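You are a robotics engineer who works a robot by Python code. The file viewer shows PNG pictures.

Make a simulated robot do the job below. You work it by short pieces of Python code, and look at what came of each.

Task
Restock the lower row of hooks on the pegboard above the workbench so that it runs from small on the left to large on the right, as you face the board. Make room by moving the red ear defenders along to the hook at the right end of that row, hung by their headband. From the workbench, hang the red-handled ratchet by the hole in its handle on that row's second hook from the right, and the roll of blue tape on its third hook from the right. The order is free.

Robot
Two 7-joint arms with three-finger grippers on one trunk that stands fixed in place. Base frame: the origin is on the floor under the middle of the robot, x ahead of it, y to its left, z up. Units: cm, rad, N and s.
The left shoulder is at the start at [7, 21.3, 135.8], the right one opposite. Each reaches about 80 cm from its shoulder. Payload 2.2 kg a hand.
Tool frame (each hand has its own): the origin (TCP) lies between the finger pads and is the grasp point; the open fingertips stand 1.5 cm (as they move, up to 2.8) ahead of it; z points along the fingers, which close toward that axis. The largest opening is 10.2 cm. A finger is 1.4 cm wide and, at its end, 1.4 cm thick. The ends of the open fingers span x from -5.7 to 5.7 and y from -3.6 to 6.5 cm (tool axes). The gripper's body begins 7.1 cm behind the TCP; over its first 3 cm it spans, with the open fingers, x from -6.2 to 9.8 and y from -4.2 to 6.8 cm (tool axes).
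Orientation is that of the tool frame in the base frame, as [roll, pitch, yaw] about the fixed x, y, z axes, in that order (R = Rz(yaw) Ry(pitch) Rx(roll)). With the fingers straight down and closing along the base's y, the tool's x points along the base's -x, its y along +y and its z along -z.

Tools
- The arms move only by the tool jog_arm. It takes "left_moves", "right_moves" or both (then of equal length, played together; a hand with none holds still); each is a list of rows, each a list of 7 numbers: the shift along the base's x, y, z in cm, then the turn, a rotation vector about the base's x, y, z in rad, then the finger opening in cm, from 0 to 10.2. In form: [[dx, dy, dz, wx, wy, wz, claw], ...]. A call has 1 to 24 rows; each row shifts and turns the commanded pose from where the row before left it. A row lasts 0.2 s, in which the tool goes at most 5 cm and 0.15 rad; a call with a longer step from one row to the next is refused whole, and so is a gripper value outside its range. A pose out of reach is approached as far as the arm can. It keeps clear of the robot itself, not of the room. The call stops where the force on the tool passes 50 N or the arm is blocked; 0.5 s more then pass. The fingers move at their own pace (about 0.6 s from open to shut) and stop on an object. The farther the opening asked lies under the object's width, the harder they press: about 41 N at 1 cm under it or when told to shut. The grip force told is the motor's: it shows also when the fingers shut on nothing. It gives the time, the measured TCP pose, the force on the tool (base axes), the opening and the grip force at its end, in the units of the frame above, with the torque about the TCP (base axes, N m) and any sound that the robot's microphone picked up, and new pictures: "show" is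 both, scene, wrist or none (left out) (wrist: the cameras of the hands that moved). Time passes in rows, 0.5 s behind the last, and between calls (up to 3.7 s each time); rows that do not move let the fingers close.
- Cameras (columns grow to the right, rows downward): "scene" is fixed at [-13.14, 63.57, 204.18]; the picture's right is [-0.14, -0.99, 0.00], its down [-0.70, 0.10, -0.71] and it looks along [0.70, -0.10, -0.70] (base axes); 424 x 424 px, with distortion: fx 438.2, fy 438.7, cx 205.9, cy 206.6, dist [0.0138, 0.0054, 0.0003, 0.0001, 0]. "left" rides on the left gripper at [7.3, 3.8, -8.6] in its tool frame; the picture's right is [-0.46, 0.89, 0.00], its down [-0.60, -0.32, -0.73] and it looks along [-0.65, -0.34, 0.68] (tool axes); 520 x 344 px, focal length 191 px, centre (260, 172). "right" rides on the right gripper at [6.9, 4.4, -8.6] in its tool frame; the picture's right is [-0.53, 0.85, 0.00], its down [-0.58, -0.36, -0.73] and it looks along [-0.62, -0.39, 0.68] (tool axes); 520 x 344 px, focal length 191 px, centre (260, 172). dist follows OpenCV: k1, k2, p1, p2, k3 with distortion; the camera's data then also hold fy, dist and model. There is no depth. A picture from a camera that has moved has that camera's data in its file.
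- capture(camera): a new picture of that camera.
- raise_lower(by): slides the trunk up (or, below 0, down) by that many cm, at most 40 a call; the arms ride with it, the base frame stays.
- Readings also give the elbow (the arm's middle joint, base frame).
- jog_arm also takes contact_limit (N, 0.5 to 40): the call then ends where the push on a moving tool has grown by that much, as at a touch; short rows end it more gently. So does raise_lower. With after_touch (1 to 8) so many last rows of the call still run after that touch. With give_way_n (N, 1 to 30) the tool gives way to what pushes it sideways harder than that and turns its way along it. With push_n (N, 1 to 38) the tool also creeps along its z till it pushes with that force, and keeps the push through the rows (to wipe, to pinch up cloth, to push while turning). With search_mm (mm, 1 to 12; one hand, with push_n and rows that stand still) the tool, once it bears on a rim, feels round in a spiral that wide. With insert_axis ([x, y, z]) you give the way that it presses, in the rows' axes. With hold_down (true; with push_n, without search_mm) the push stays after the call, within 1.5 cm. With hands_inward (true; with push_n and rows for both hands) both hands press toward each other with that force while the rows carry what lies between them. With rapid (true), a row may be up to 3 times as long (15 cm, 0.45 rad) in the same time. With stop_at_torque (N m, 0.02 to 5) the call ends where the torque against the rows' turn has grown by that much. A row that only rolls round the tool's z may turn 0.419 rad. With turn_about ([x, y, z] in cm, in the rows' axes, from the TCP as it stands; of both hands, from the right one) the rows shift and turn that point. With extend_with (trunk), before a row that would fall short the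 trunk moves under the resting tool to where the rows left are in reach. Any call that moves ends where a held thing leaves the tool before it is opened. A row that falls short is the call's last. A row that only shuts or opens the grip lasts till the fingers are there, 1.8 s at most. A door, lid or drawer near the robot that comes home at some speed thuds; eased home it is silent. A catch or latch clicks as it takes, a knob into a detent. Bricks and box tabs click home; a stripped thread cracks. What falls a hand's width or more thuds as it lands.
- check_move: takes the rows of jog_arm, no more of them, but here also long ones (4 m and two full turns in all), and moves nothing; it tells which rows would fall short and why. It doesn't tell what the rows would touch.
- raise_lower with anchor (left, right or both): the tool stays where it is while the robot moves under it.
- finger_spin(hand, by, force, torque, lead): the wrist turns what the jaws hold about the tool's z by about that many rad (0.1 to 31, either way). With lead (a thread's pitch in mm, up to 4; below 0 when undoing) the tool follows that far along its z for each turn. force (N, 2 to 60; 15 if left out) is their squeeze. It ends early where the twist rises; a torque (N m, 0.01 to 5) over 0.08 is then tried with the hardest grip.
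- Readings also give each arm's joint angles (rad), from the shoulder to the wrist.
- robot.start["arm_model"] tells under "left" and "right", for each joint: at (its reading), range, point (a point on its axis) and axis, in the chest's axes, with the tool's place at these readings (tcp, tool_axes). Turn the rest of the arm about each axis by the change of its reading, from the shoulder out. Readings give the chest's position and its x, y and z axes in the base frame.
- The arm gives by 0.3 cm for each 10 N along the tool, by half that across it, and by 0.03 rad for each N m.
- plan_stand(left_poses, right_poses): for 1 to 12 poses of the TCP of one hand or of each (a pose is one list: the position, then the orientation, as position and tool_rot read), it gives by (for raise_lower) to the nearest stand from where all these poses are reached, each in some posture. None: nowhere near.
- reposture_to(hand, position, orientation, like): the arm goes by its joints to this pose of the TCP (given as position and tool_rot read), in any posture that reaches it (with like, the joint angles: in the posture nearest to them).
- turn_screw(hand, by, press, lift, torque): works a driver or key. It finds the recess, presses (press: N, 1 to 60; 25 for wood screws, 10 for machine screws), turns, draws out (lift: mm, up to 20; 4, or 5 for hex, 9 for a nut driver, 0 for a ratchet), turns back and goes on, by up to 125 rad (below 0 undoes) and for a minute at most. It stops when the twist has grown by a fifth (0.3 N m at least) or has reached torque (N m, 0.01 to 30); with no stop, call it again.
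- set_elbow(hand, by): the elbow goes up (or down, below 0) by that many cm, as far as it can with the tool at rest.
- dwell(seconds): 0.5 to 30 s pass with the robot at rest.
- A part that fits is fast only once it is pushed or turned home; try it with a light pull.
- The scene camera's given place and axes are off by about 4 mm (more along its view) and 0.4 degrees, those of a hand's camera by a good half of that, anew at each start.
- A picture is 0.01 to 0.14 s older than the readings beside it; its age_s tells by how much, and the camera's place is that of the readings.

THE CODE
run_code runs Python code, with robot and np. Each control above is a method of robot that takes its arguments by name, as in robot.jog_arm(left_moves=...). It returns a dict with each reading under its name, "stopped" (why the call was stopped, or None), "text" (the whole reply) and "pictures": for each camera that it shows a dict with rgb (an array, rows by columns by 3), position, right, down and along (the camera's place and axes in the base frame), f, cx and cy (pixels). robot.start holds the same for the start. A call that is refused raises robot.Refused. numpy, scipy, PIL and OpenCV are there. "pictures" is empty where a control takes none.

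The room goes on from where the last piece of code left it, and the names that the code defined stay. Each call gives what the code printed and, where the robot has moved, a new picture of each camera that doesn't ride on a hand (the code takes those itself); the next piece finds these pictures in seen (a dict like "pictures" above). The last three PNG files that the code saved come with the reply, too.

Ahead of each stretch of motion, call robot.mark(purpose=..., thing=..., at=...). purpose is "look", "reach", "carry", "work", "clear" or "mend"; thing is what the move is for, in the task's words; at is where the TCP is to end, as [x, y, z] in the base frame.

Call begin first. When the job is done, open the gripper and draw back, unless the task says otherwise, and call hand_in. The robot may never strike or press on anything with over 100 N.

Request:
begin()

```text
The code runs in /workdir/runs/start0.
time_s: 0.0
left_position: [31.73, 40.17, 156.32]
left_tool_rot: [-3.139, 0.0, 3.138]
left_force: [0.3, -0.1, -0.4]
left_torque: [0.0, -0.02, -0.03]
left_width: 10.01
left_finger_force: 0.1
left_joint angles: [2.751, -0.148, 1.84, 1.122, 0.461, 2.011, 2.068]
left_elbow: [18.88, 19.72, 163.54]
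right_position: [28.47, 2.43, 152.39]
right_tool_rot: [3.139, 0.0, 3.14]
right_force: [-0.4, -0.1, -0.1]
right_torque: [-0.02, 0.02, 0.04]
right_width: 9.94
right_finger_force: 0.1
right_joint angles: [2.588, 0.122, -1.515, 1.302, -0.588, 1.929, -1.737]
right_elbow: [22.76, -22.13, 161.51]
trunk travel left (down, up): [-89.5, 4.5]
chest position: [0.03, 0.03, 135.74]
chest axes: [[1.0, -0.0002, 0.0], [0.0002, 1.0, 0.0], [0.0, 0.0, 1.0]]
at 0 s; pictures: scene
```

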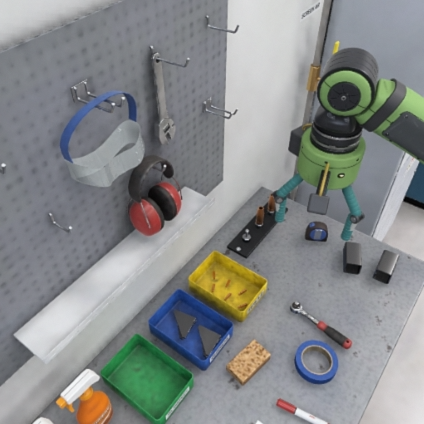

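```python
from PIL import Image
import cv2
print(robot.start.keys())
print(robot.start['arm_model'])
def save(p,name,s=2):
    im=Image.fromarray(p['rgb']); im=im.resize((im.width*s,im.height*s),Image.LANCZOS); im.save(name)
P0={}
for c in ['scene','left','right']:
    r=robot.capture(camera=c)
    p=r['pictures'][c]; P0[c]=p
    print(c,{k:v for k,v in p.items() if k!='rgb'})
    save(p,c+'.png',3 if c=='scene' else 2)
```

```text
dict_keys(['stopped', 'text', 'time_s', 'left_position', 'left_tool_rot', 'left_force', 'left_torque', 'left_width', 'left_finger_force', 'left_joint angles', 'left_elbow', 'right_position', 'right_tool_rot', 'right_force', 'right_torque', 'right_width', 'right_finger_force', 'right_joint angles', 'right_elbow', 'trunk travel left (down, up)', 'chest position', 'chest axes', 'pictures', 'arm_model'])
{'left': {'at': [2.75151, -0.14835, 1.83888, 1.12137, 0.46112, 2.00992, 2.06856], 'range': [[-1.15192, 2.96706], [-0.40143, 2.56563], [-2.56563, 2.56563], [0.03491, 2.51327], [-2.86234, 2.86234], [-2.00713, 2.00713], [-3.00197, 3.00197]], 'point': [[7.0, 14.62, 0.0], [7.0, 21.32, 0.0], [10.41, 19.99, 8.28], [19.21, 19.6, 27.68], [23.66, 25.11, 33.79], [31.86, 40.16, 41.85], [31.86, 40.16, 36.35]], 'axis': [[0.0, -1.0, 0.0], [-0.9249, 0.0, 0.3803], [-0.3761, 0.1479, -0.9147], [-0.8769, 0.262, 0.403], [-0.433, -0.7947, -0.4254], [-0.8782, 0.4783, 0.0003], [0.0001, -0.0003, 1.0]], 'slides': [False, False, False, False, False, False, False], 'tcp': [31.86, 40.16, 20.5], 'tool_axes': [[-1.0, 0.0009, 0.0001], [0.0009, 1.0, 0.0003], [-0.0001, 0.0003, -1.0]]}, 'right': {'at': [2.5885, 0.12305, -1.51547, 1.30184, -0.58818, 1.92911, -1.73608], 'range': [[-1.15192, 2.96706], [-0.40143, 2.56563], [-2.56563, 2.56563], [0.03491, 2.51327], [-2.86234, 2.86234],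 [-2.00713, 2.00713], [-3.00197, 3.00197]], 'point': [[7.0, -14.63, 0.0], [7.0, -21.33, 0.0], [11.72, -22.44, 7.64], [22.78, -22.19, 25.85], [25.59, -15.06, 31.23], [28.53, 2.41, 37.91], [28.53, 2.42, 32.41]], 'axis': [[0.0, -1.0, 0.0], [0.8509, 0.0, -0.5254], [0.5214, -0.1227, 0.8444], [-0.8531, -0.0549, 0.5188], [0.1552, 0.9227, 0.3529], [-0.9861, 0.166, -0.0003], [0.0007, 0.0022, -1.0]], 'slides': [False, False, False, False, False, False, False], 'tcp': [28.55, 2.45, 16.56], 'tool_axes': [[-1.0, 0.0015, -0.0007], [0.0015, 1.0, 0.0022], [0.0007, 0.0022, -1.0]]}}
scene {'position': array([-13.14,  63.57, 204.18]), 'right': array([-0.1414, -0.99  ,  0.    ]), 'down': array([-0.6954,  0.0993, -0.7118]), 'along': array([ 0.7046, -0.1007, -0.7024]), 'f': 438.2, 'cx': 205.9, 'cy': 206.6, 'fy': 438.7, 'dist': array([0.0138, 0.0054, 0.0003, 0.0001, 0.    ]), 'model': 'radial', 'age_s': 0.076}
left {'position': array([ 24.5 ,  44.18, 164.83]), 'right': array([4.662e-01, 8.847e-01, 5.000e-04]), 'down': array([ 0.6026, -0.318 ,  0.7319]), 'along': array([ 0.6477, -0.341 , -0.6814]), 'f': 190.6, 'cx': 260.0, 'cy': 172.0, 'age_s': 0.03}
right {'position': array([ 21.49,   6.73, 160.75]), 'right': array([0.5363, 0.844 , 0.0017]), 'down': array([ 0.5756, -0.3672,  0.7306]), 'along': array([ 0.6173, -0.3908, -0.6828]), 'f': 190.6, 'cx': 260.0, 'cy': 172.0, 'age_s': 0.043}
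at 0 s; pictures: scene.png, left.png, right.png
```

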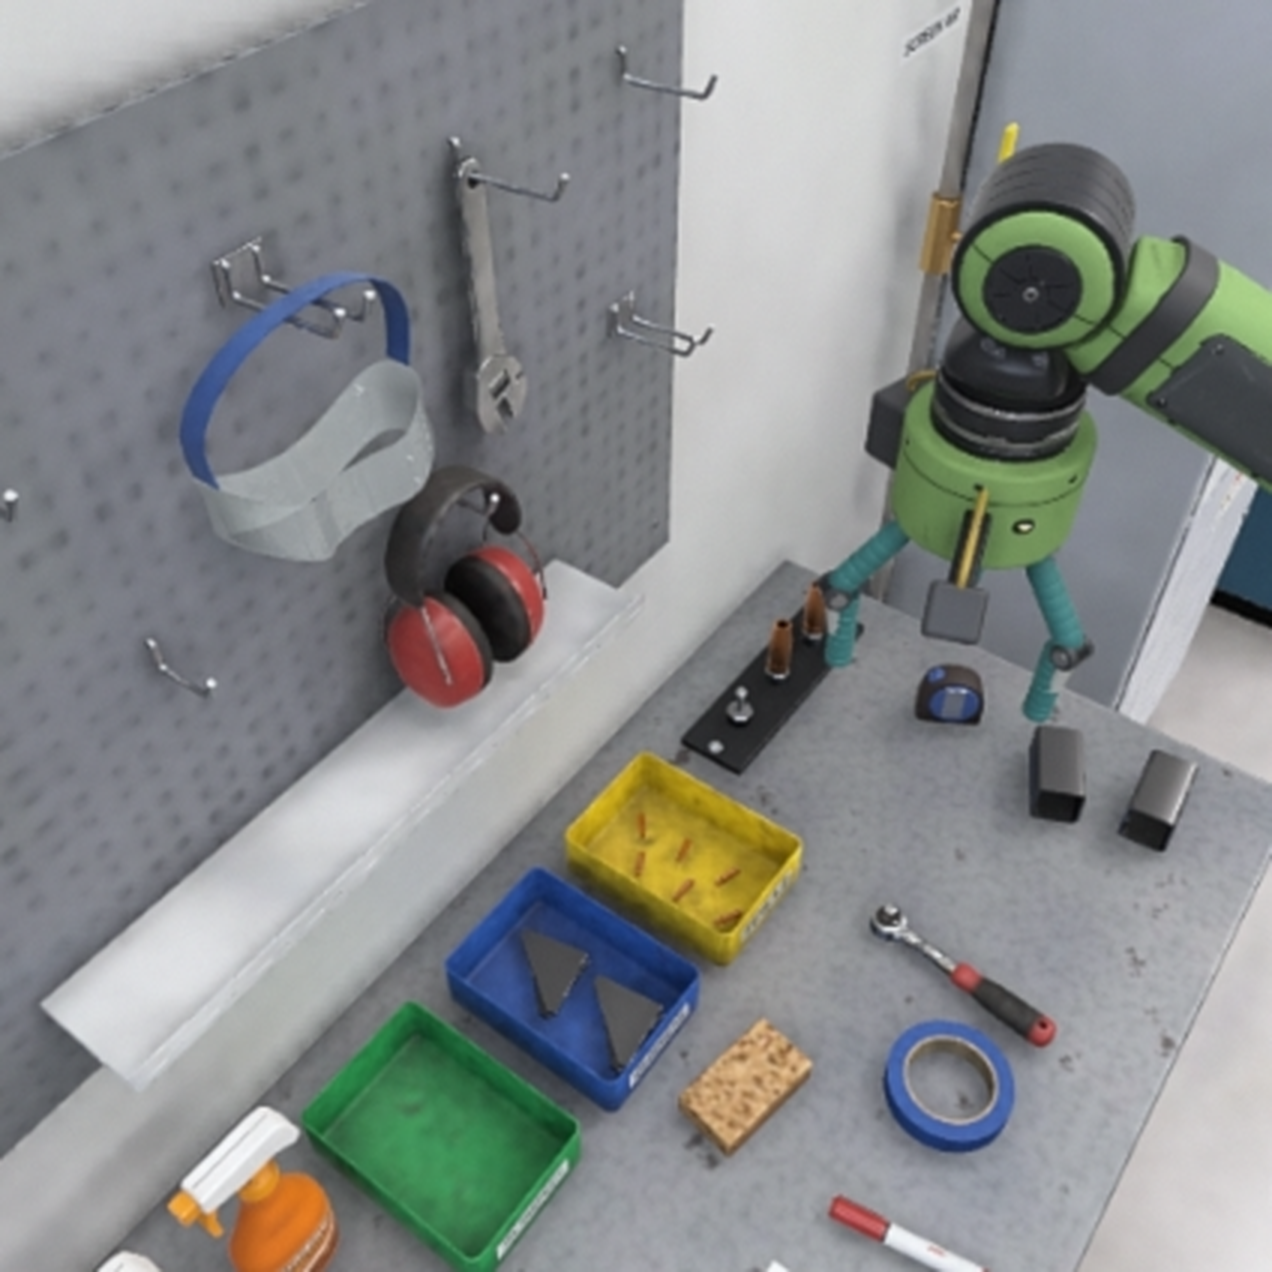

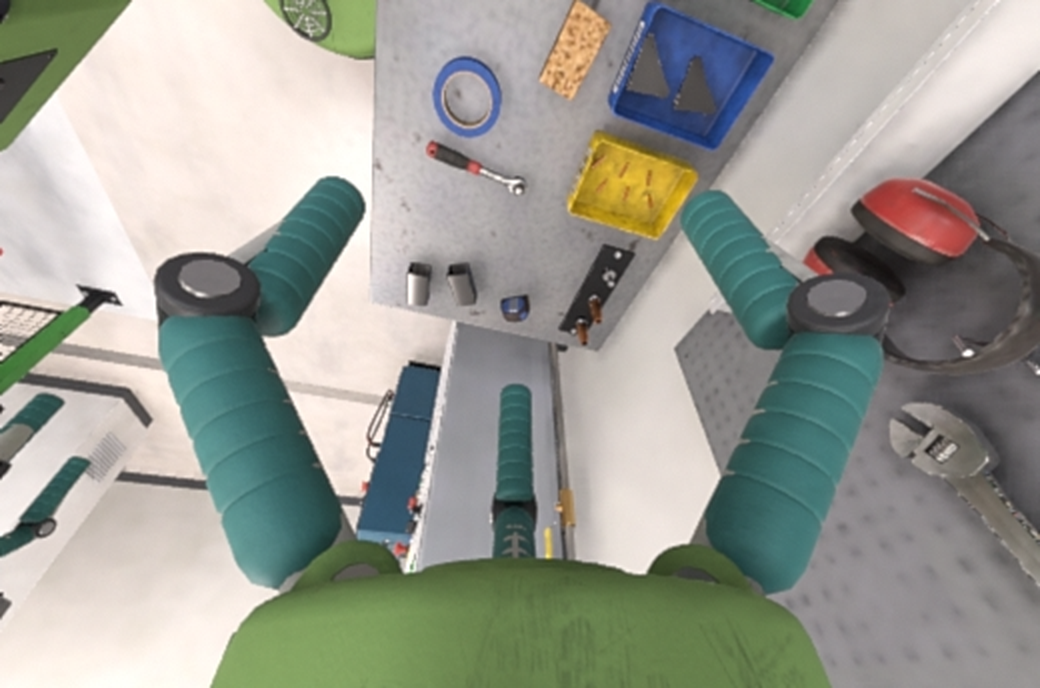

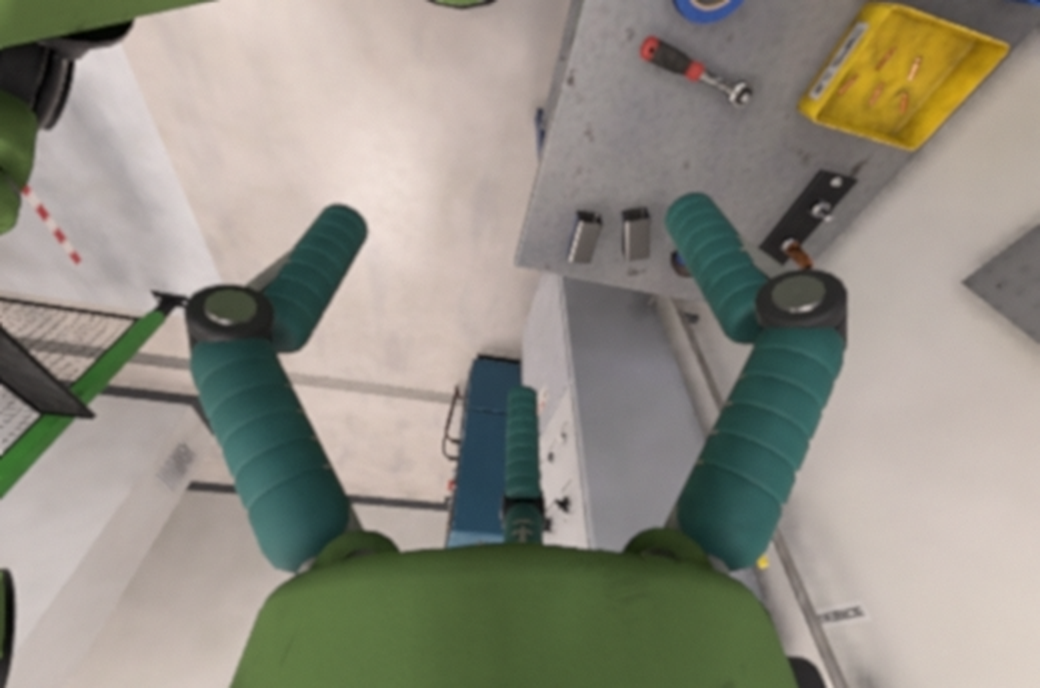

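```python
from scipy.spatial.transform import Rotation as Rot
np.set_printoptions(precision=2,suppress=True,linewidth=150)
def ray(p,u,v):
    fy=p.get('fy',p['f'])
    if 'dist' in p:
        K=np.array([[p['f'],0,p['cx']],[0,fy,p['cy']],[0,0,1]])
        x,y=cv2.undistortPoints(np.array([[[u,v]]],float),K,np.array(p['dist'],float))[0,0]
    else: x=(u-p['cx'])/p['f']; y=(v-p['cy'])/fy
    d=np.array(p['along'])+x*np.array(p['right'])+y*np.array(p['down'])
    return np.array(p['position'],float),d/np.linalg.norm(d)
def proj(p,X):
    X=np.array(X,float)-p['position']
    z=X@p['along']; x=X@p['right']/z; y=X@p['down']/z
    if 'dist' in p:
        k1,k2,p1,p2,k3=p['dist']; r2=x*x+y*y; s=1+k1*r2+k2*r2*r2+k3*r2**3
        x,y=x*s+2*p1*x*y+p2*(r2+2*x*x), y*s+p1*(r2+2*y*y)+2*p2*x*y
    return np.stack([p['cx']+p['f']*x,p['cy']+p.get('fy',p['f'])*y],-1)
def tri(*obs):
    A=np.zeros((3,3));b=np.zeros(3);rs=[]
    for p,u,v in obs:
        o,d=ray(p,u,v);M=np.eye(3)-np.outer(d,d);A+=M;b+=M@o;rs.append((o,M))
    X=np.linalg.solve(A,b)
    return X,np.array([np.linalg.norm(M@(X-o)) for o,M in rs])
def onz(p,u,v,z):
    o,d=ray(p,u,v);return o+d*(z-o[2])/d[2]
def crop(p,box,s,name,grid=10,marks=None):
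    from PIL import ImageDraw
    x0,y0,x1,y1=box
    im=Image.fromarray(p['rgb']).crop(box).resize(((x1-x0)*s,(y1-y0)*s),Image.BICUBIC)
    d=ImageDraw.Draw(im)
    # pixel-index convention: index u centre at (u+.5-x0)*s
    if grid:
        for x in range(-(-x0//grid)*grid,x1,grid):
            X=(x+.5-x0)*s; d.line([(X,0),(X,6)],fill=(255,255,0)); d.text((X+2,6),str(x),fill=(255,255,0))
        for y in range(-(-y0//grid)*grid,y1,grid):
            Y=(y+.5-y0)*s; d.line([(0,Y),(6,Y)],fill=(255,255,0)); d.text((8,Y-5),str(y),fill=(255,255,0))
        for x in range(-(-x0//grid)*grid,x1,grid):
            for y in range(-(-y0//grid)*grid,y1,grid):
                X=(x+.5-x0)*s;Y=(y+.5-y0)*s; d.point([(X,Y),(X+1,Y),(X-1,Y),(X,Y+1),(X,Y-1)],fill=(255,255,0))
    if marks is not None:
        for m in marks:
            X=(m[0]+.5-x0)*s;Y=(m[1]+.5-y0)*s; d.ellipse([X-2,Y-2,X+2,Y+2],outline=(0,255,0))
    im.save(name)
S,L,Rr=P0['scene'],P0['left'],P0['right']
def s3(u,v): return (S,u/3-.33,v/3-.33)
def l2(u,v): return (L,u/2-.25,v/2-.25)
def r2(u,v): return (Rr,u/2-.25,v/2-.25)
print('ratchet head',tri(s3(888,916),l2(516,186),r2(741,94)))
print('ratchet end',tri(s3(1043,1028),l2(432,149),r2(649,48)))
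print('tape',tri(s3(950,1078),l2(467,96)))
print('bench corner',tri(s3(788,560),l2(598,350)))
print('board corner',tri(s3(669,543),l2(675,348),r2(963,283)))
print('ear hook tip',tri(s3(495,498),l2(968,352)))
print('wrench',tri(s3(500,385),l2(942,447)))
print('yellow corner',tri(s3(643,753),l2(697,174),r2(1008,46)))
crop(S,(110,80,250,250),7,'a.png'); crop(S,(0,60,140,250),6,'b.png'); crop(L,(380,60,520,300),5,'c.png')
```

```text
ratchet head (array([54.28, 27.22, 91.35]), array([0.64, 0.79, 0.25]))
ratchet end (array([40.79, 16.81, 91.65]), array([0.66, 0.82, 0.19]))
tape (array([35.41, 28.53, 96.96]), array([0.57, 0.57]))
bench corner (array([ 95.47,  28.44, 102.21]), array([0.58, 0.58]))
board corner (array([ 87.65,  44.48, 114.41]), array([0.57, 0.81, 0.34]))
ear hook tip (array([ 56.14,  62.15, 147.6 ]), array([0.23, 0.23]))
wrench (array([ 65.48,  61.01, 150.15]), array([0.33, 0.33]))
yellow corner (array([ 60.37,  52.19, 107.64]), array([4.53, 4.49, 3.45]))
at 0 s; pictures: a.png, b.png, c.png
```

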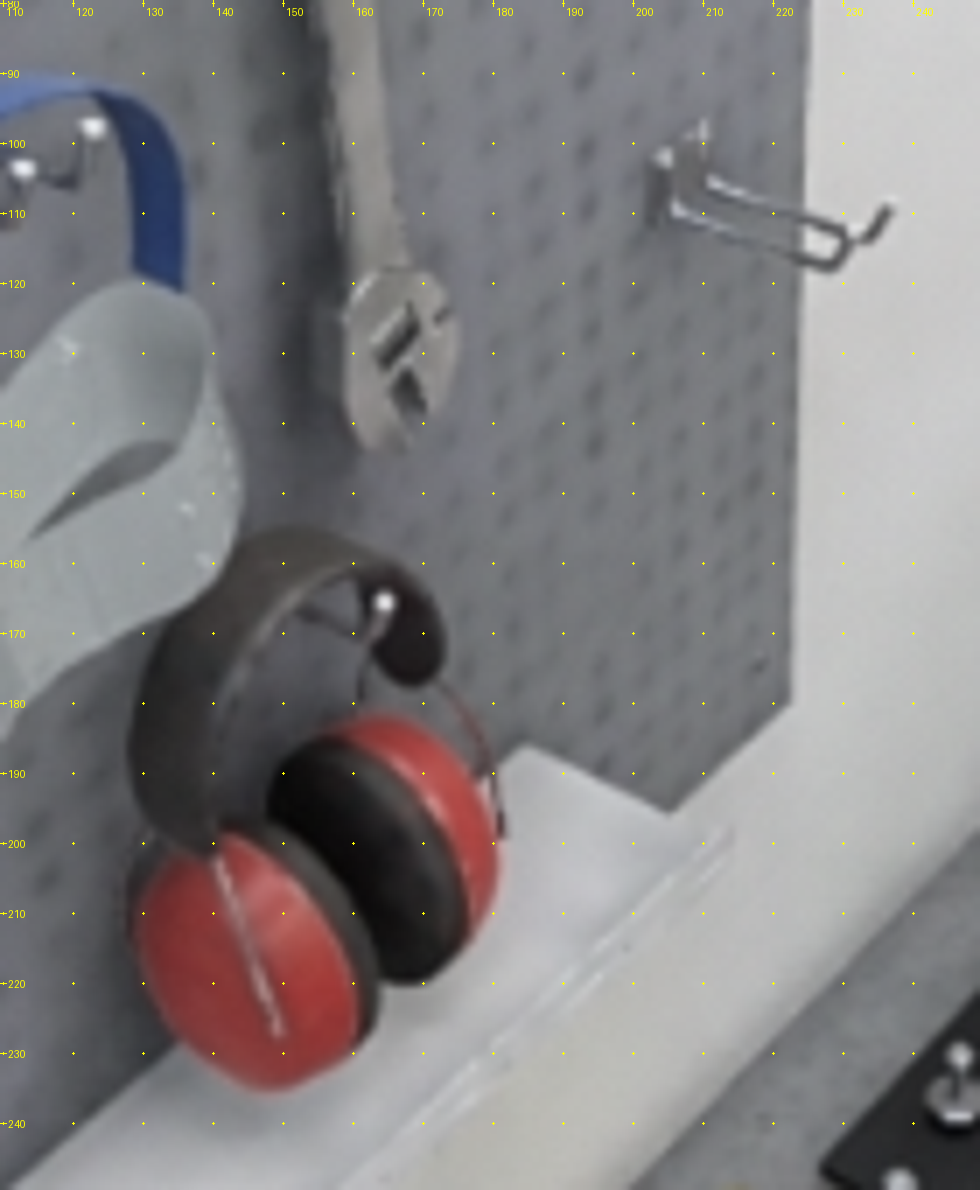

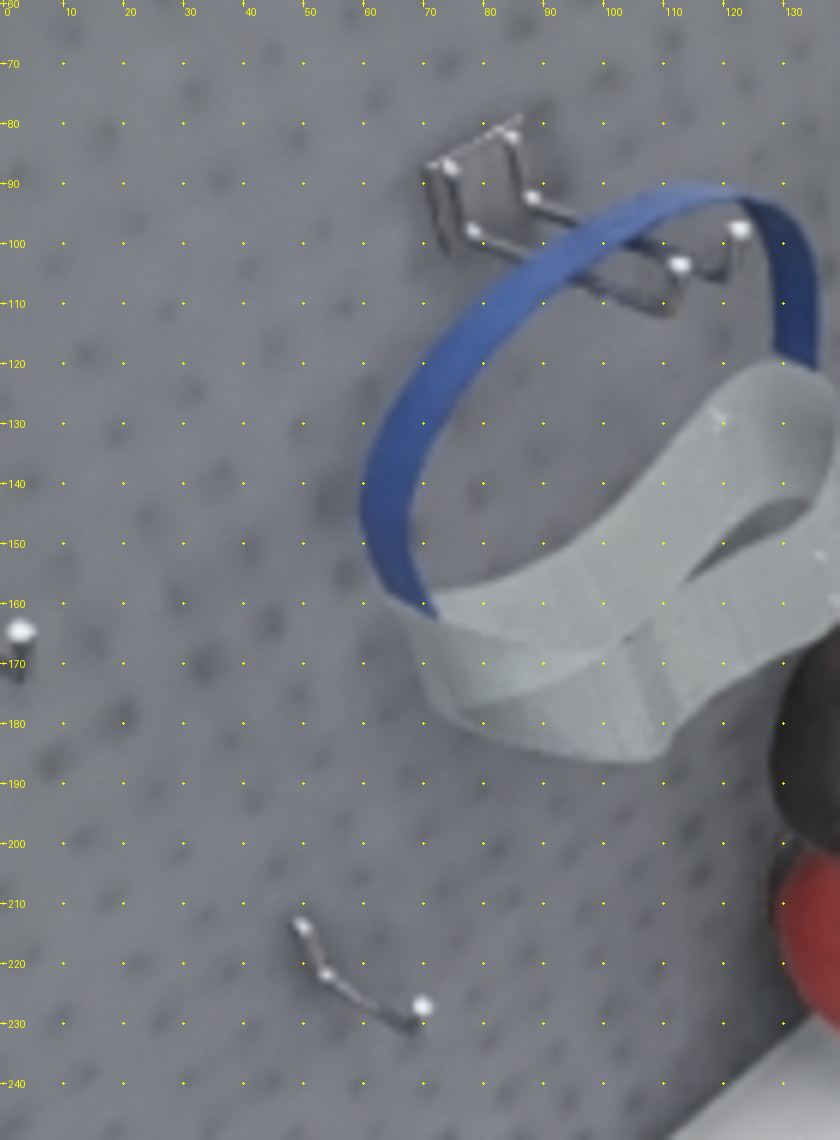

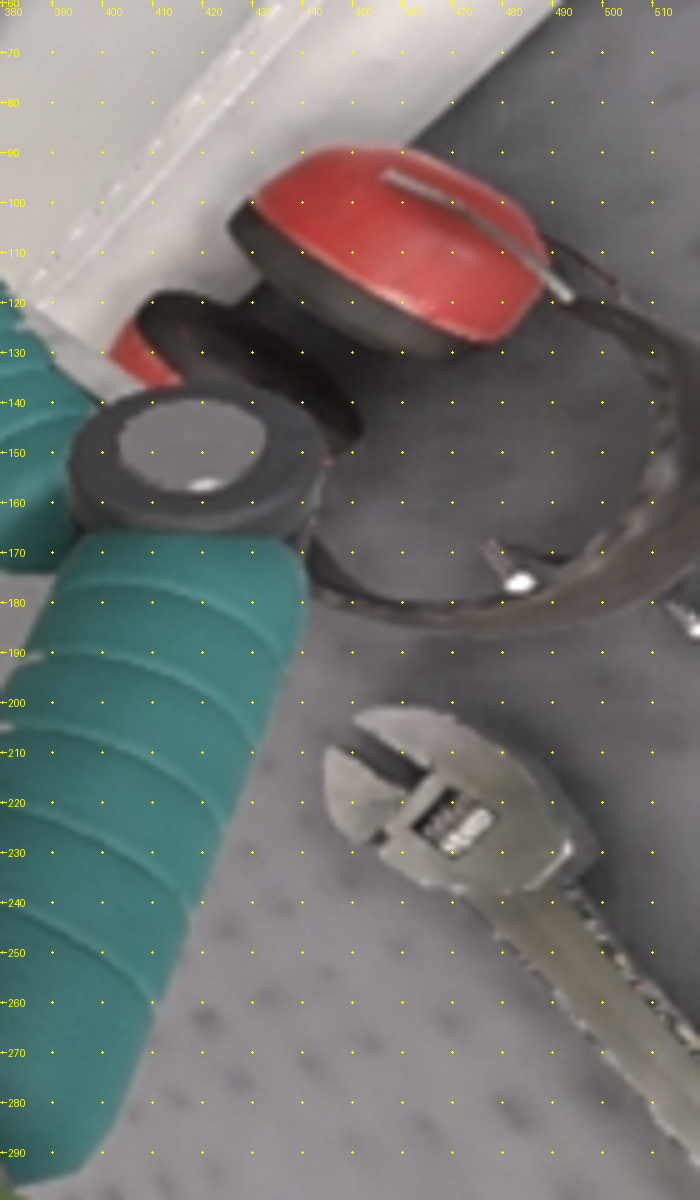

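```python
def hdir(a,b):
    A=onz(*a,90);B=onz(*b,90);d=B-A;return np.degrees(np.arctan2(d[1],d[0])),A,B
print('shelf back',hdir(s3(42,1005),s3(555,560)))
print('shelf front',hdir(s3(140,1090),s3(643,597)))
print('bench back',hdir(s3(150,1230),s3(788,560)))
print('bench front',hdir(s3(1075,1272),s3(1272,858)))
print('bench front L',hdir(l2(377,0),l2(370,302)))
print('bench back L',hdir(l2(838,0),l2(598,350)))
print('bench front R',hdir(r2(583,0),r2(517,263)))
print('bench side S',hdir(s3(1272,783),s3(788,560)))
print('bench side L',hdir(l2(370,302),l2(598,350)))
print('bench corner',tri(l2(370,302),r2(517,264)))
print('tube',tri(s3(1148,832),l2(420,267),r2(589,215)))
print('tube',tri(s3(1057,805),l2(458,268),r2(635,212)))
crop(S,(280,290,370,400),10,'a.png'); crop(L,(200,20,280,110),10,'b.png'); crop(Rr,(310,0,390,70),12,'c.png')
```

```text
shelf back (np.float64(-44.5426054887357), array([ 57.72, 108.86,  90.  ]), array([113.67,  53.79,  90.  ]))
shelf front (np.float64(-43.79607414157971), array([47.71, 98.67, 90.  ]), array([105.18,  43.57,  90.  ]))
bench back (np.float64(-44.28436586551659), array([35.04, 96.39, 90.  ]), array([109.39,  23.88,  90.  ]))
bench front (np.float64(-45.0034855092616), array([20.91, 20.89, 90.  ]), array([ 57.  , -15.21,  90.  ]))
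bench front L (np.float64(-44.83703166767749), array([20.47, 22.64, 90.  ]), array([ 63.37, -20.02,  90.  ]))
bench back L (np.float64(-45.08291140877748), array([51.89, 82.27, 90.  ]), array([108.3 ,  25.69,  90.  ]))
bench front R (np.float64(-44.69016352597581), array([31.24, 10.91, 90.  ]), array([ 62.75, -20.26,  90.  ]))
bench side S (np.float64(45.548074963180014), array([ 66.28, -20.07,  90.  ]), array([109.39,  23.88,  90.  ]))
bench side L (np.float64(45.495678009113966), array([ 63.37, -20.02,  90.  ]), array([108.3 ,  25.69,  90.  ]))
bench corner (array([ 63.76, -20.86,  88.93]), array([0.14, 0.14]))
tube (array([60.17, -1.75, 91.73]), array([0.99, 0.91, 0.23]))
tube (array([64.51,  6.12, 91.84]), array([0.93, 0.77, 0.4 ]))
at 0 s; pictures: a.png, b.png, c.png
```

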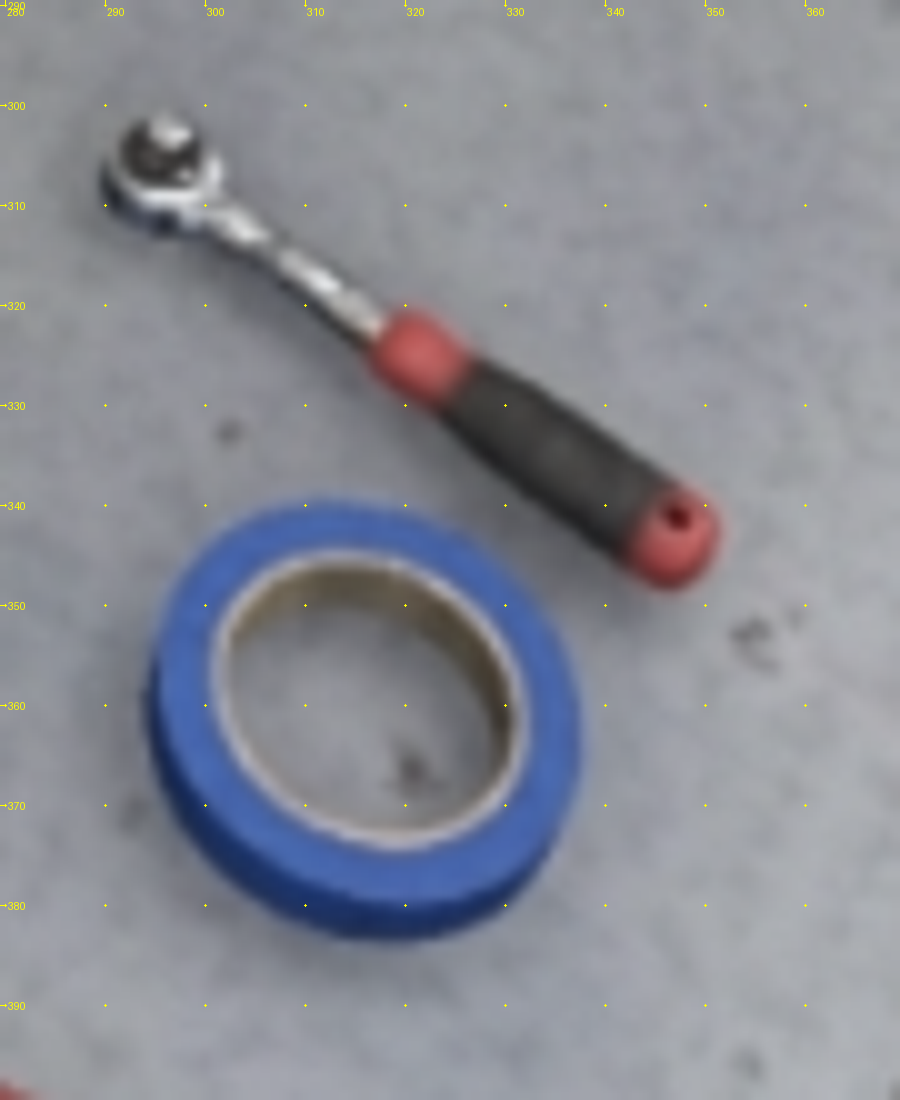

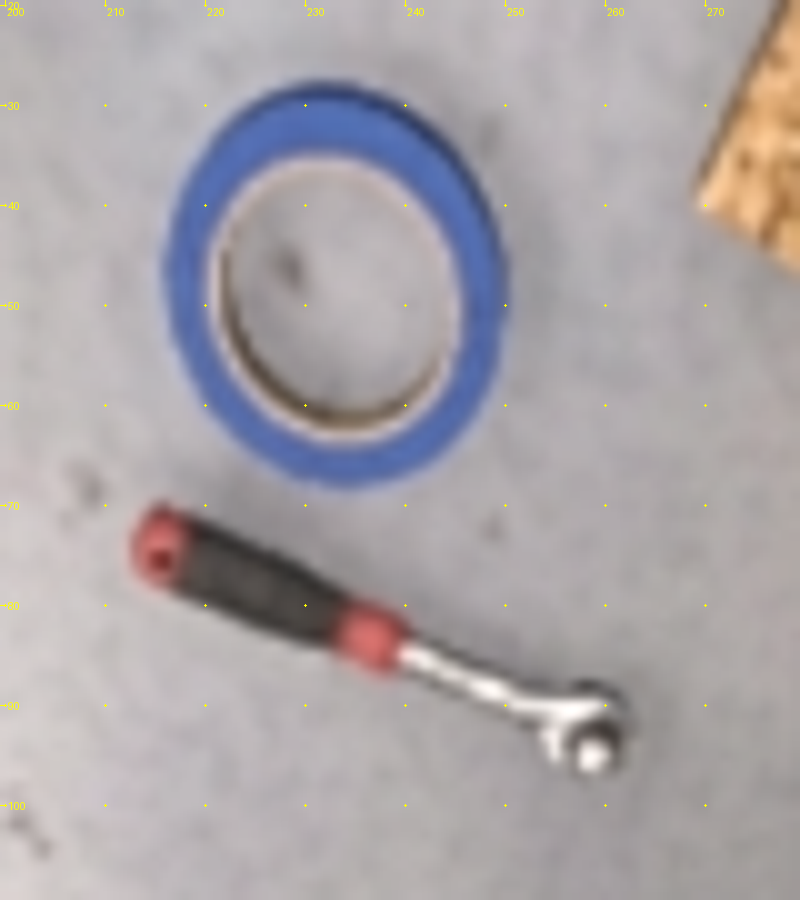

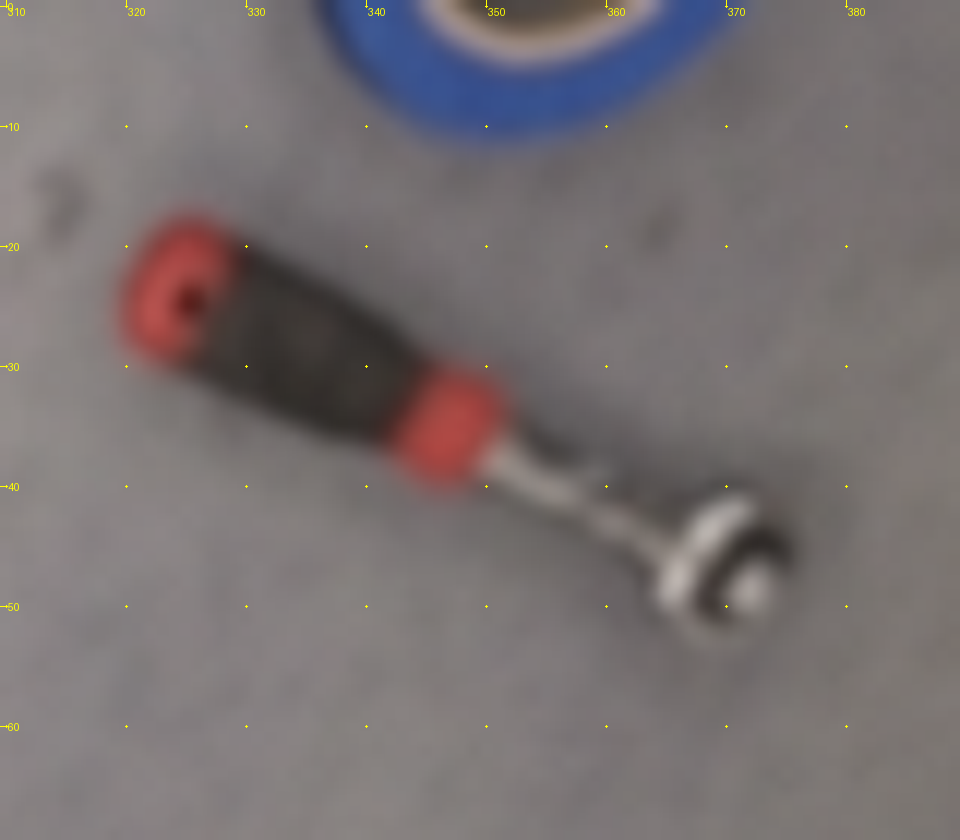

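```python
q=np.sqrt(.5)
U=np.array([q,-q,0]);W=np.array([q,q,0]);Z=np.array([0,0,1.])
B=np.stack([U,W,Z],1)  # board->base
def tb(X): return np.array(X,float)@B
def fb(X): return B@np.array(X,float)
def onw(p,u,v,w):
    o,d=ray(p,u,v);return tb(o+d*(w-o@W)/(d@W))
def onu(p,u,v,uu):
    o,d=ray(p,u,v);return tb(o+d*(uu-o@U)/(d@U))
print('cam',tb(S['position']),'L sh',tb([7,21.3,135.8]),'R sh',tb([7,-21.3,135.8]),'Lh',tb(robot.start['left_position']),'Rh',tb(robot.start['right_position']))
for w in (92,93):
    print(w)
    for n,(root,bend,tip) in {'A':((53.7,221.7),(67.5,231),(69.8,227)),'C':((208,107.5),(233,114),(236.5,109.5)),'wr':((154,57),(185,66),(188,59)),'ur':((208,26),(234,32),(238,26)),'gog':((78,98),(110,112),(113,103.5))}.items():
        r0=onw(S,*root,w); print(n,r0,onu(S,*bend,r0[0]),onu(S,*tip,r0[0]))
    print('shelf',onw(*s3(42,1005),w),onw(*s3(555,560),w),'corner',onw(*s3(669,543),w))
X,e=tri((S,164.5,165.5),(L,483.5,176));print(tb(X),e)
X,e=tri((S,161.5,170.5),(L,477.5,168));print(tb(X),e)
X,e=tri((S,149.3,227),(L,457,94.5));print('cup pivot',tb(X),e)
X,e=tri((S,140.3,202),(L,493.5,119));print('band end',tb(X),e)
print('tip left',onw(S,3,164.5,84))
for n,o in {'hole':[(S,347.2,341),(L,215.6,75.3),(Rr,325.3,24.6)],'spot1':[(S,302.4,332.6),(L,248.8,72.2),(Rr,364.5,19)],'spot2':[(S,354.6,353.6),(L,208.3,68.5),(Rr,314.3,17)],'spot3':[(S,320.6,366.5),(L,228.4,46)],'drive':[(S,296.4,302.5),(L,258.7,95),(Rr,371.7,48.8)]}.items():
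    X,e=tri(*o);print(n,tb(X),e, tb(tri(*o[1:])[0]) if len(o)>2 else '')
```

```text
cam [-54.24  35.66 204.18] L sh [-10.11  20.01 135.8 ] R sh [ 20.01 -10.11 135.8 ] Lh [ -5.97  50.84 156.32] Rh [ 18.41  21.85 152.39]
92
A [-26.31  92.   144.83] [-26.31  88.16 144.8 ] [-26.31  86.92 146.67]
C [ 21.75  92.   145.3 ] [ 21.75  84.55 146.3 ] [ 21.75  83.64 147.88]
wr [  4.19  92.   165.21] [  4.19  84.31 165.71] [  4.19  83.54 167.29]
ur [ 21.63  92.   165.45] [ 21.63  85.26 165.86] [ 21.63  84.35 167.32]
gog [-14.91  92.   165.37] [-14.91  84.37 165.57] [-14.91  83.28 167.52]
shelf [-41.84  92.   125.85] [ 11.51  92.   126.44] corner [ 29.42  92.   115.88]
93
A [-25.81  93.   143.78] [-25.81  89.09 143.74] [-25.81  87.83 145.65]
C [ 23.1   93.   144.26] [ 23.1   85.42 145.27] [ 23.1   84.49 146.88]
wr [  5.22  93.   164.52] [  5.22  85.17 165.03] [  5.22  84.39 166.64]
ur [ 22.98  93.   164.76] [ 22.98  86.14 165.18] [ 22.98  85.22 166.67]
gog [-14.22  93.   164.68] [-14.22  85.23 164.89] [-14.22  84.13 166.87]
shelf [-41.62  93.   124.46] [ 12.68  93.   125.06] corner [ 30.9   93.   114.31]
[ -4.18  83.75 147.56] [0.23 0.23]
[ -4.11  84.79 145.67] [0.23 0.23]
cup pivot [ -9.74  84.45 133.71] [0.14 0.14]
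band end [ -9.38  86.62 139.71] [0.17 0.17]
tip left [-34.24  84.   167.53]
hole [16.99 40.87 92.3 ] [0.57 0.73 0.18] [17.12 41.13 90.76]
spot1 [13.42 52.29 89.68] [0.54 0.8  0.29] [13.5  52.78 88.03]
spot2 [16.36 37.75 89.75] [0.52 0.64 0.15] [16.47 37.92 88.25]
spot3 [ 5.87 43.58 93.07] [0.44 0.44] 
drive [19.45 57.92 92.26] [0.64 0.8  0.22] [19.64 58.53 90.5 ]
at 0 s; pictures: none, as the robot has not moved
```

```python
from scipy.spatial.transform import Slerp
from scipy.optimize import least_squares
last=robot.start
def pose(r=None,h='left'):
    r=r or last
    return np.array(r[h+'_position']),Rot.from_euler('xyz',r[h+'_tool_rot'])
def Rtool(zb,yb):
    z=fb(zb);z/=np.linalg.norm(z);y=fb(yb);y-=z*(y@z);y/=np.linalg.norm(y)
    return Rot.from_matrix(np.stack([np.cross(y,z),y,z],1))
def pl(pb,R): return list(map(float,fb(pb)))+list(map(float,R.as_euler('xyz')))
def longrows(wps,h='left',start=None):
    p,R=start or pose(h=h);rows=[]
    for pb,Rn,c in wps:
        pn=fb(pb);rows.append([*map(float,pn-p),*map(float,(Rn*R.inv()).as_rotvec()),float(c)]);p,R=pn,Rn
    return rows
AM=robot.start['arm_model']
def fk(qv,h='left',chest=135.74):
    m=AM[h];Rm=np.eye(3);t=np.zeros(3);pts=[]
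    for i in range(7):
        a=np.array(m['axis'][i]);a=a/np.linalg.norm(a);pt=np.array(m['point'][i])
        pts.append(Rm@pt+t)
        Ri=Rot.from_rotvec(a*(qv[i]-m['at'][i])).as_matrix()
        t=Rm@(pt-Ri@pt)+t;Rm=Rm@Ri
    off=np.array([0,0,chest])
    return Rm@np.array(m['tcp'])+t+off,Rm@np.array(m['tool_axes']).T,np.array(pts)+off
def ang(a): return np.array([np.cos(np.radians(a)),0,np.sin(np.radians(a))])
Re=Rtool([0,1,0],ang(135))
r=robot.check_move(left_moves=longrows([([-8.5,72,143.7],Re,5),([-8.5,87,143.7],Re,5),([-8.5,87,147],Re,5),([-8.5,77,147],Re,5),([17.5,77,147],Re,5),([17.5,87,147],Re,5),([17.5,87,143.7],Re,5)]))
print(r['text']);print(r.keys())
print(proj(L,fb([-4.2,92,147.5])),proj(S,fb([-15,92,145])),proj(S,fb([-15,85,147])))
```

```text
left hand would fall short: row 1, 2 (row 1: the arm would meet the other arm; short by 5.8 cm and 0.349 rad; another posture of the arm reaches the last pose; with extend_with the robot looks for a place from which the rows are in reach)
dict_keys(['stopped', 'text', 'left hand would fall short', 'pictures'])
[522.61 188.2 ] [ 98.59 188.27] [122.36 195.32]
at 0 s; pictures: scene
```

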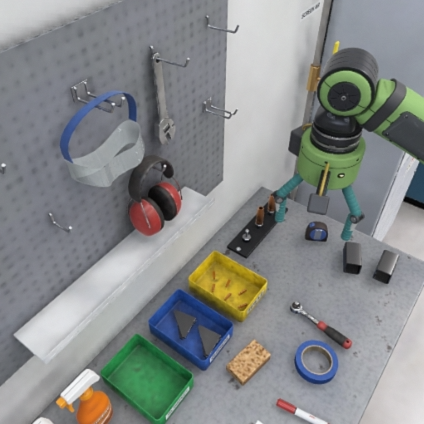

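```python
RNG=np.array(AM['left']['range'])
def jac(qv,h='left',chest=135.74):
    p,Rm,_=fk(qv,h,chest);J=np.zeros((6,7))
    for i in range(7):
        d=np.array(qv,float);d[i]+=1e-5;p2,R2,_=fk(d,h,chest)
        J[:3,i]=(p2-p)/1e-5/30;J[3:,i]=Rot.from_matrix(R2@Rm.T).as_rotvec()/1e-5
    return p,Rm,J
def ik(pb,R,q0,h='left',chest=135.74,it=25):
    qv=np.array(q0,float)
    for k in range(it):
        p,Rm,J=jac(qv,h,chest);e=np.r_[(fb(pb)-p)/30,Rot.from_matrix(R.as_matrix()@Rm.T).as_rotvec()]
        if np.linalg.norm(e)<1e-4:break
        dq=J.T@np.linalg.solve(J@J.T+1e-3*np.eye(6),e);dq*=min(1,.3/np.abs(dq).max())
        qv=np.clip(qv+dq,RNG[:,0],RNG[:,1])
    return qv,np.linalg.norm(e)
def follow(q0,wps,n=10,h='left',chest=135.74,pr=True):
    qv=np.array(q0,float)
    for name,pb,R in wps:
        p,Rm,_=fk(qv,h,chest);p=tb(p);R0=Rot.from_matrix(Rm);rv=(R*R0.inv()).as_rotvec();em=0
        for s in np.linspace(0,1,n+1)[1:]:
            qv,e=ik(p+(np.array(pb)-p)*s,Rot.from_rotvec(rv*s)*R0,qv,h,chest);em=max(em,e)
        if pr:print(name,qv,'err %.3f'%em,'elbow',tb(fk(qv,h,chest)[2][3]))
    return qv
rng=np.random.default_rng(0);sol=[]
for k in range(60):
    qv,e=ik([-8.5,72,143.7],Re,rng.uniform(RNG[:,0],RNG[:,1]),it=60)
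    if e<1e-3: sol.append(np.r_[qv,tb(fk(qv)[2][3])])
sol=np.array(sol);print(sol[np.argsort(np.arctan2(sol[:,9]-140,-(sol[:,7]+9)))])
follow(robot.start['left_joint angles'],[('E0',[-8.5,72,143.7],Re)])
```

```text
[[  1.44  -0.23   1.16   2.19  -0.28  -1.2   -1.95  14.09  38.03 133.04]
 [  0.63   0.52   0.55   2.19  -0.05  -1.42  -0.75  -9.57  43.55 116.65]
 [  0.61   0.55   0.54   2.19  -0.04  -1.42  -0.71 -10.57  43.59 116.69]
 [  0.47   0.75   0.49   2.19   0.03  -1.42  -0.46 -17.06  43.59 118.  ]
 [  0.02   1.19   0.56   2.19   0.17  -1.36   0.08 -28.45  42.11 126.01]
 [  2.97   1.86  -2.46   2.19   0.2   -1.34   0.2  -30.23  41.54 128.58]
 [  2.96   1.86  -2.45   2.19   0.2   -1.34   0.2  -30.29  41.51 128.69]
 [  2.81   1.82  -2.34   2.19   0.21  -1.33   0.26 -31.05  41.2  130.06]
 [  2.78   1.81  -2.32   2.19   0.21  -1.32   0.28 -31.19  41.13 130.34]
 [ -0.9    1.4    1.27   2.19   0.24  -1.29   0.41 -32.48  40.37 133.54]
 [  2.17   1.74  -1.8    2.19   0.24  -1.29   0.42 -32.59  40.28 133.9 ]
 [ -1.15   1.41   1.5    2.19   0.24  -1.28   0.46 -32.81  40.09 134.69]
 [  1.68   1.74  -1.37   2.19   0.25  -1.27   0.51 -33.13  39.75 136.06]
 [  1.02   1.81  -0.81   2.19   0.27  -1.23   0.67 -33.57  38.72 140.08]
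 [  0.11   2.53  -0.52   2.19   0.22  -0.99   1.64 -23.37  33.09 159.66]
 [  0.08   2.57  -0.54   2.19   0.21  -0.98   1.69 -22.26  32.85 160.36]
 [  0.08   2.57  -0.54   2.19   0.21  -0.98   1.69 -22.26  32.86 160.36]
 [  2.65  -0.07   2.22   2.19  -0.07  -0.91   2.82   0.82  31.3  161.65]
 [  2.54  -0.14   2.13   2.19  -0.12  -0.92   3.     4.11  31.59 159.86]
 [  2.54  -0.14   2.13   2.19  -0.12  -0.92   3.     4.11  31.59 159.86]
 [  2.54  -0.14   2.13   2.19  -0.12  -0.92   3.     4.11  31.59 159.86]
 [  2.54  -0.14   2.13   2.19  -0.12  -0.92   3.     4.11  31.59 159.86]
 [  2.54  -0.14   2.13   2.19  -0.12  -0.92   3.     4.11  31.59 159.86]
 [  2.54  -0.14   2.13   2.19  -0.12  -0.92   3.     4.11  31.59 159.86]
 [  2.19  -0.29   1.82   2.19  -0.23  -1.    -2.79  11.6   33.16 152.28]
 [  1.77  -0.32   1.45   2.19  -0.28  -1.1   -2.32  15.07  35.65 142.02]]
E0 [ 2.21 -0.29  1.84  2.19  2.86  0.99  0.33] err 0.066 elbow [ 11.3   33.06 152.75]
at 0 s; pictures: none, as the robot has not moved
```

```python
q0=np.array(robot.start['left_joint angles'])
for w0 in (66,70):
  for seed in ([0.63,0.52,0.55,2.19,-0.05,-1.42,-0.75],[0.47,0.75,0.49,2.19,0.03,-1.42,-0.46],[0.02,1.19,0.56,2.19,0.17,-1.36,0.08]):
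    q1,e=ik([-8.5,w0,143.7],Re,seed);print(q1,e)
    print(np.array([tb(fk(q0+(q1-q0)*s)[0]) for s in np.linspace(0,1,9)]).T)
def Rzx(zb,xb):
    z=fb(zb);z/=np.linalg.norm(z);x=fb(xb);x-=z*(x@z);x/=np.linalg.norm(x)
    return Rot.from_matrix(np.stack([x,np.cross(z,x),z],1))
q1,e=ik([-8.5,72,143.7],Re,[0.47,0.75,0.49,2.19,0.03,-1.42,-0.46])
for sg in (1,-1):
  print()
  follow(q1,[('E',[-8.5,87.5,143.7],Re),('Eo',[-8.5,77,147],Re),('Co',[17.5,77,147],Re),('C',[17.5,87,147],Re),('Cb',[17.5,75,144],Re),
    ('mid',[18,58,120],Rzx([0,.5,-1],[-.3,-1,-.5])),('Rg',[18,47,91],Rzx([0,0,-1],[-.14,-1,0])),('mid',[8,60,125],Rzx([0,.3,-1],[sg,0,0])),
    ('Rh60',[-4,78,145],Rzx([0,.5,-.866],[0,.866,.5])),('Rh0',[-4,87,139],Rzx([0,1,0],[0,0,1]))])
```

```text
[ 0.6   0.5   0.56  2.42 -0.06 -1.61 -0.75] 4.361434410443695e-07
[[ -5.84 -15.53 -27.5  -36.65 -39.18 -34.46 -25.07 -15.17  -8.5 ]
 [ 50.91  59.76  62.6   62.07  61.54  62.86  65.53  67.37  66.  ]
 [156.2  147.5  143.94 147.02 154.18 160.41 161.25 155.12 143.7 ]]
[ 0.42  0.73  0.53  2.42  0.04 -1.61 -0.46] 8.343999416486075e-07
[[ -5.84 -16.16 -29.38 -39.8  -42.72 -37.14 -26.16 -15.06  -8.5 ]
 [ 50.91  60.1   62.28  60.53  59.07  60.38  63.89  66.77  66.  ]
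 [156.2  146.25 141.73 145.12 153.8  161.73 163.27 156.44 143.7 ]]
[-0.02  1.13  0.67  2.42  0.19 -1.55  0.04] 4.562500931208029e-06
[[ -5.84 -16.5  -31.63 -44.51 -48.61 -41.94 -28.43 -15.28  -8.5 ]
 [ 50.91  60.71  61.49  57.29  54.12  55.67  60.97  65.78  66.  ]
 [156.2  143.16 136.02 139.43 150.89 162.26 165.46 157.9  143.7 ]]
[ 0.62  0.51  0.56  2.27 -0.05 -1.48 -0.75] 7.627697680865625e-06
[[ -5.84 -15.24 -26.84 -35.82 -38.48 -34.07 -24.97 -15.21  -8.5 ]
 [ 50.91  59.8   63.08  63.21  63.32  65.21  68.4   70.78  70.  ]
 [156.2  147.91 144.51 147.44 154.33 160.37 161.19 155.12 143.7 ]]
[ 0.45  0.74  0.51  2.27  0.04 -1.48 -0.46] 9.165661009049332e-06
[[ -5.84 -15.96 -28.84 -39.05 -42.06 -36.79 -26.13 -15.17  -8.5 ]
 [ 50.91  60.11  62.73  61.66  60.87  62.75  66.77  70.19  70.  ]
 [156.2  146.74 142.51 145.81 154.2  161.89 163.35 156.53 143.7 ]]
[ 0.    1.16  0.6   2.27  0.18 -1.42  0.06] 3.1704531945111515e-05
[[ -5.84 -16.55 -31.55 -44.28 -48.37 -41.83 -28.47 -15.38  -8.5 ]
 [ 50.91  60.71  61.84  58.21  55.66  57.79  63.69  69.13  70.  ]
 [156.2  143.68 136.95 140.47 151.81 162.99 166.03 158.27 143.7 ]]

E [ 0.8   0.83  0.26  1.47  0.03 -0.94 -0.48] err 0.000 elbow [-14.73  47.49 123.79]
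Eo [ 0.65  0.83  0.37  1.95  0.06 -1.33 -0.47] err 0.000 elbow [-16.54  46.21 121.9 ]
Co [ 1.13  0.4  -0.28  1.49 -0.51 -1.33 -0.17] err 0.000 elbow [  1.02  46.56 126.27]
C [ 1.35  0.4  -0.3   0.92 -0.53 -0.96 -0.04] err 0.000 elbow [  2.02  47.57 132.27]
Cb [ 1.03  0.4  -0.29  1.61 -0.54 -1.37 -0.14] err 0.000 elbow [  0.15  45.76 123.49]
mid [ 0.84 -0.33  0.31  1.82 -0.85 -2.01 -0.14] err 0.009 elbow [ 12.77  30.08 118.63]
Rg [ 0.38 -0.4   0.45  1.55 -0.52 -1.73  0.24] err 0.000 elbow [  6.45  21.57 110.42]
mid [ 1.23 -0.37  0.79  1.85 -1.23 -2.01  1.16] err 0.074 elbow [ 15.88  33.48 127.95]
Rh60 [ 1.91  0.24  0.91  0.85 -1.26 -1.72  2.83] err 0.000 elbow [  1.87  45.45 147.04]
Rh0 [ 1.24  0.04  1.06  1.51 -0.2  -0.73  2.31] err 0.000 elbow [  7.75  43.03 127.43]

E [ 0.8   0.83  0.26  1.47  0.03 -0.94 -0.48] err 0.000 elbow [-14.73  47.49 123.79]
Eo [ 0.65  0.83  0.37  1.95  0.06 -1.33 -0.47] err 0.000 elbow [-16.54  46.21 121.9 ]
Co [ 1.13  0.4  -0.28  1.49 -0.51 -1.33 -0.17] err 0.000 elbow [  1.02  46.56 126.27]
C [ 1.35  0.4  -0.3   0.92 -0.53 -0.96 -0.04] err 0.000 elbow [  2.02  47.57 132.27]
Cb [ 1.03  0.4  -0.29  1.61 -0.54 -1.37 -0.14] err 0.000 elbow [  0.15  45.76 123.49]
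mid [ 0.84 -0.33  0.31  1.82 -0.85 -2.01 -0.14] err 0.009 elbow [ 12.77  30.08 118.63]
Rg [ 0.38 -0.4   0.45  1.55 -0.52 -1.73  0.24] err 0.000 elbow [  6.45  21.57 110.42]
mid [ 1.23 -0.37  0.79  1.85 -1.23 -2.01 -1.99] err 0.054 elbow [ 15.88  33.49 127.95]
Rh60 [ 1.72  0.68 -0.17  0.85  0.02 -2.01 -3.  ] err 0.109 elbow [ -7.09  49.49 142.14]
Rh0 [ 0.71  0.75  0.19  1.51 -0.12 -0.91 -2.67] err 0.000 elbow [-13.57  46.35 121.13]
at 0 s; pictures: none, as the robot has not moved
```

```python
PICS=[]
def show(r):
    global last
    last=r;p,R=pose(r);M=R.as_matrix()
    print('t',r['time_s'],'stop',r['stopped'],'\n pos',tb(p),'x',tb(M[:,0]).round(3),'z',tb(M[:,2]).round(3),'\n F',tb(r['left_force']),'T',tb(r['left_torque']),'w',r['left_width'],'g',r['left_finger_force'],'\n q',r['left_joint angles'],'elbow',tb(r['left_elbow']),'chest',r['chest position'][2])
    for k in r:
        if 'sound' in k: print(k,r[k])
def cap(c='left'):
    r=robot.capture(camera=c);p=r['pictures'][c]
    if c!='scene':
        rr=r if c+'_position' in r else last
        p['tcp'],p['R']=pose(rr,c)
    p['cam']=c;PICS.append(p);return p
for c in ('left','right'): P0[c]['tcp'],P0[c]['R']=pose(robot.start,c)
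tgt=[-8.5,68,143.7]
robot.mark(purpose='reach',thing='red ear defenders',at=list(map(float,fb([-8.5,87.5,143.7]))))
r=robot.reposture_to(hand='left',position=pl(tgt,Re)[:3],orientation=pl(tgt,Re)[3:],like=[0.44,0.73,0.52,2.35,0.04,-1.55,-0.46])
print(r['text']);show(r)
L1=cap();save(L1,'a.png',2)
```

```text
Traceback (most recent call last):
  File "code8", line 18, in <module>
    r=robot.reposture_to(hand='left',position=pl(tgt,Re)[:3],orientation=pl(tgt,Re)[3:],like=[0.44,0.73,0.52,2.35,0.04,-1.55,-0.46])
Refused: it found no way there; nothing moved
at 0 s; pictures: scene
```

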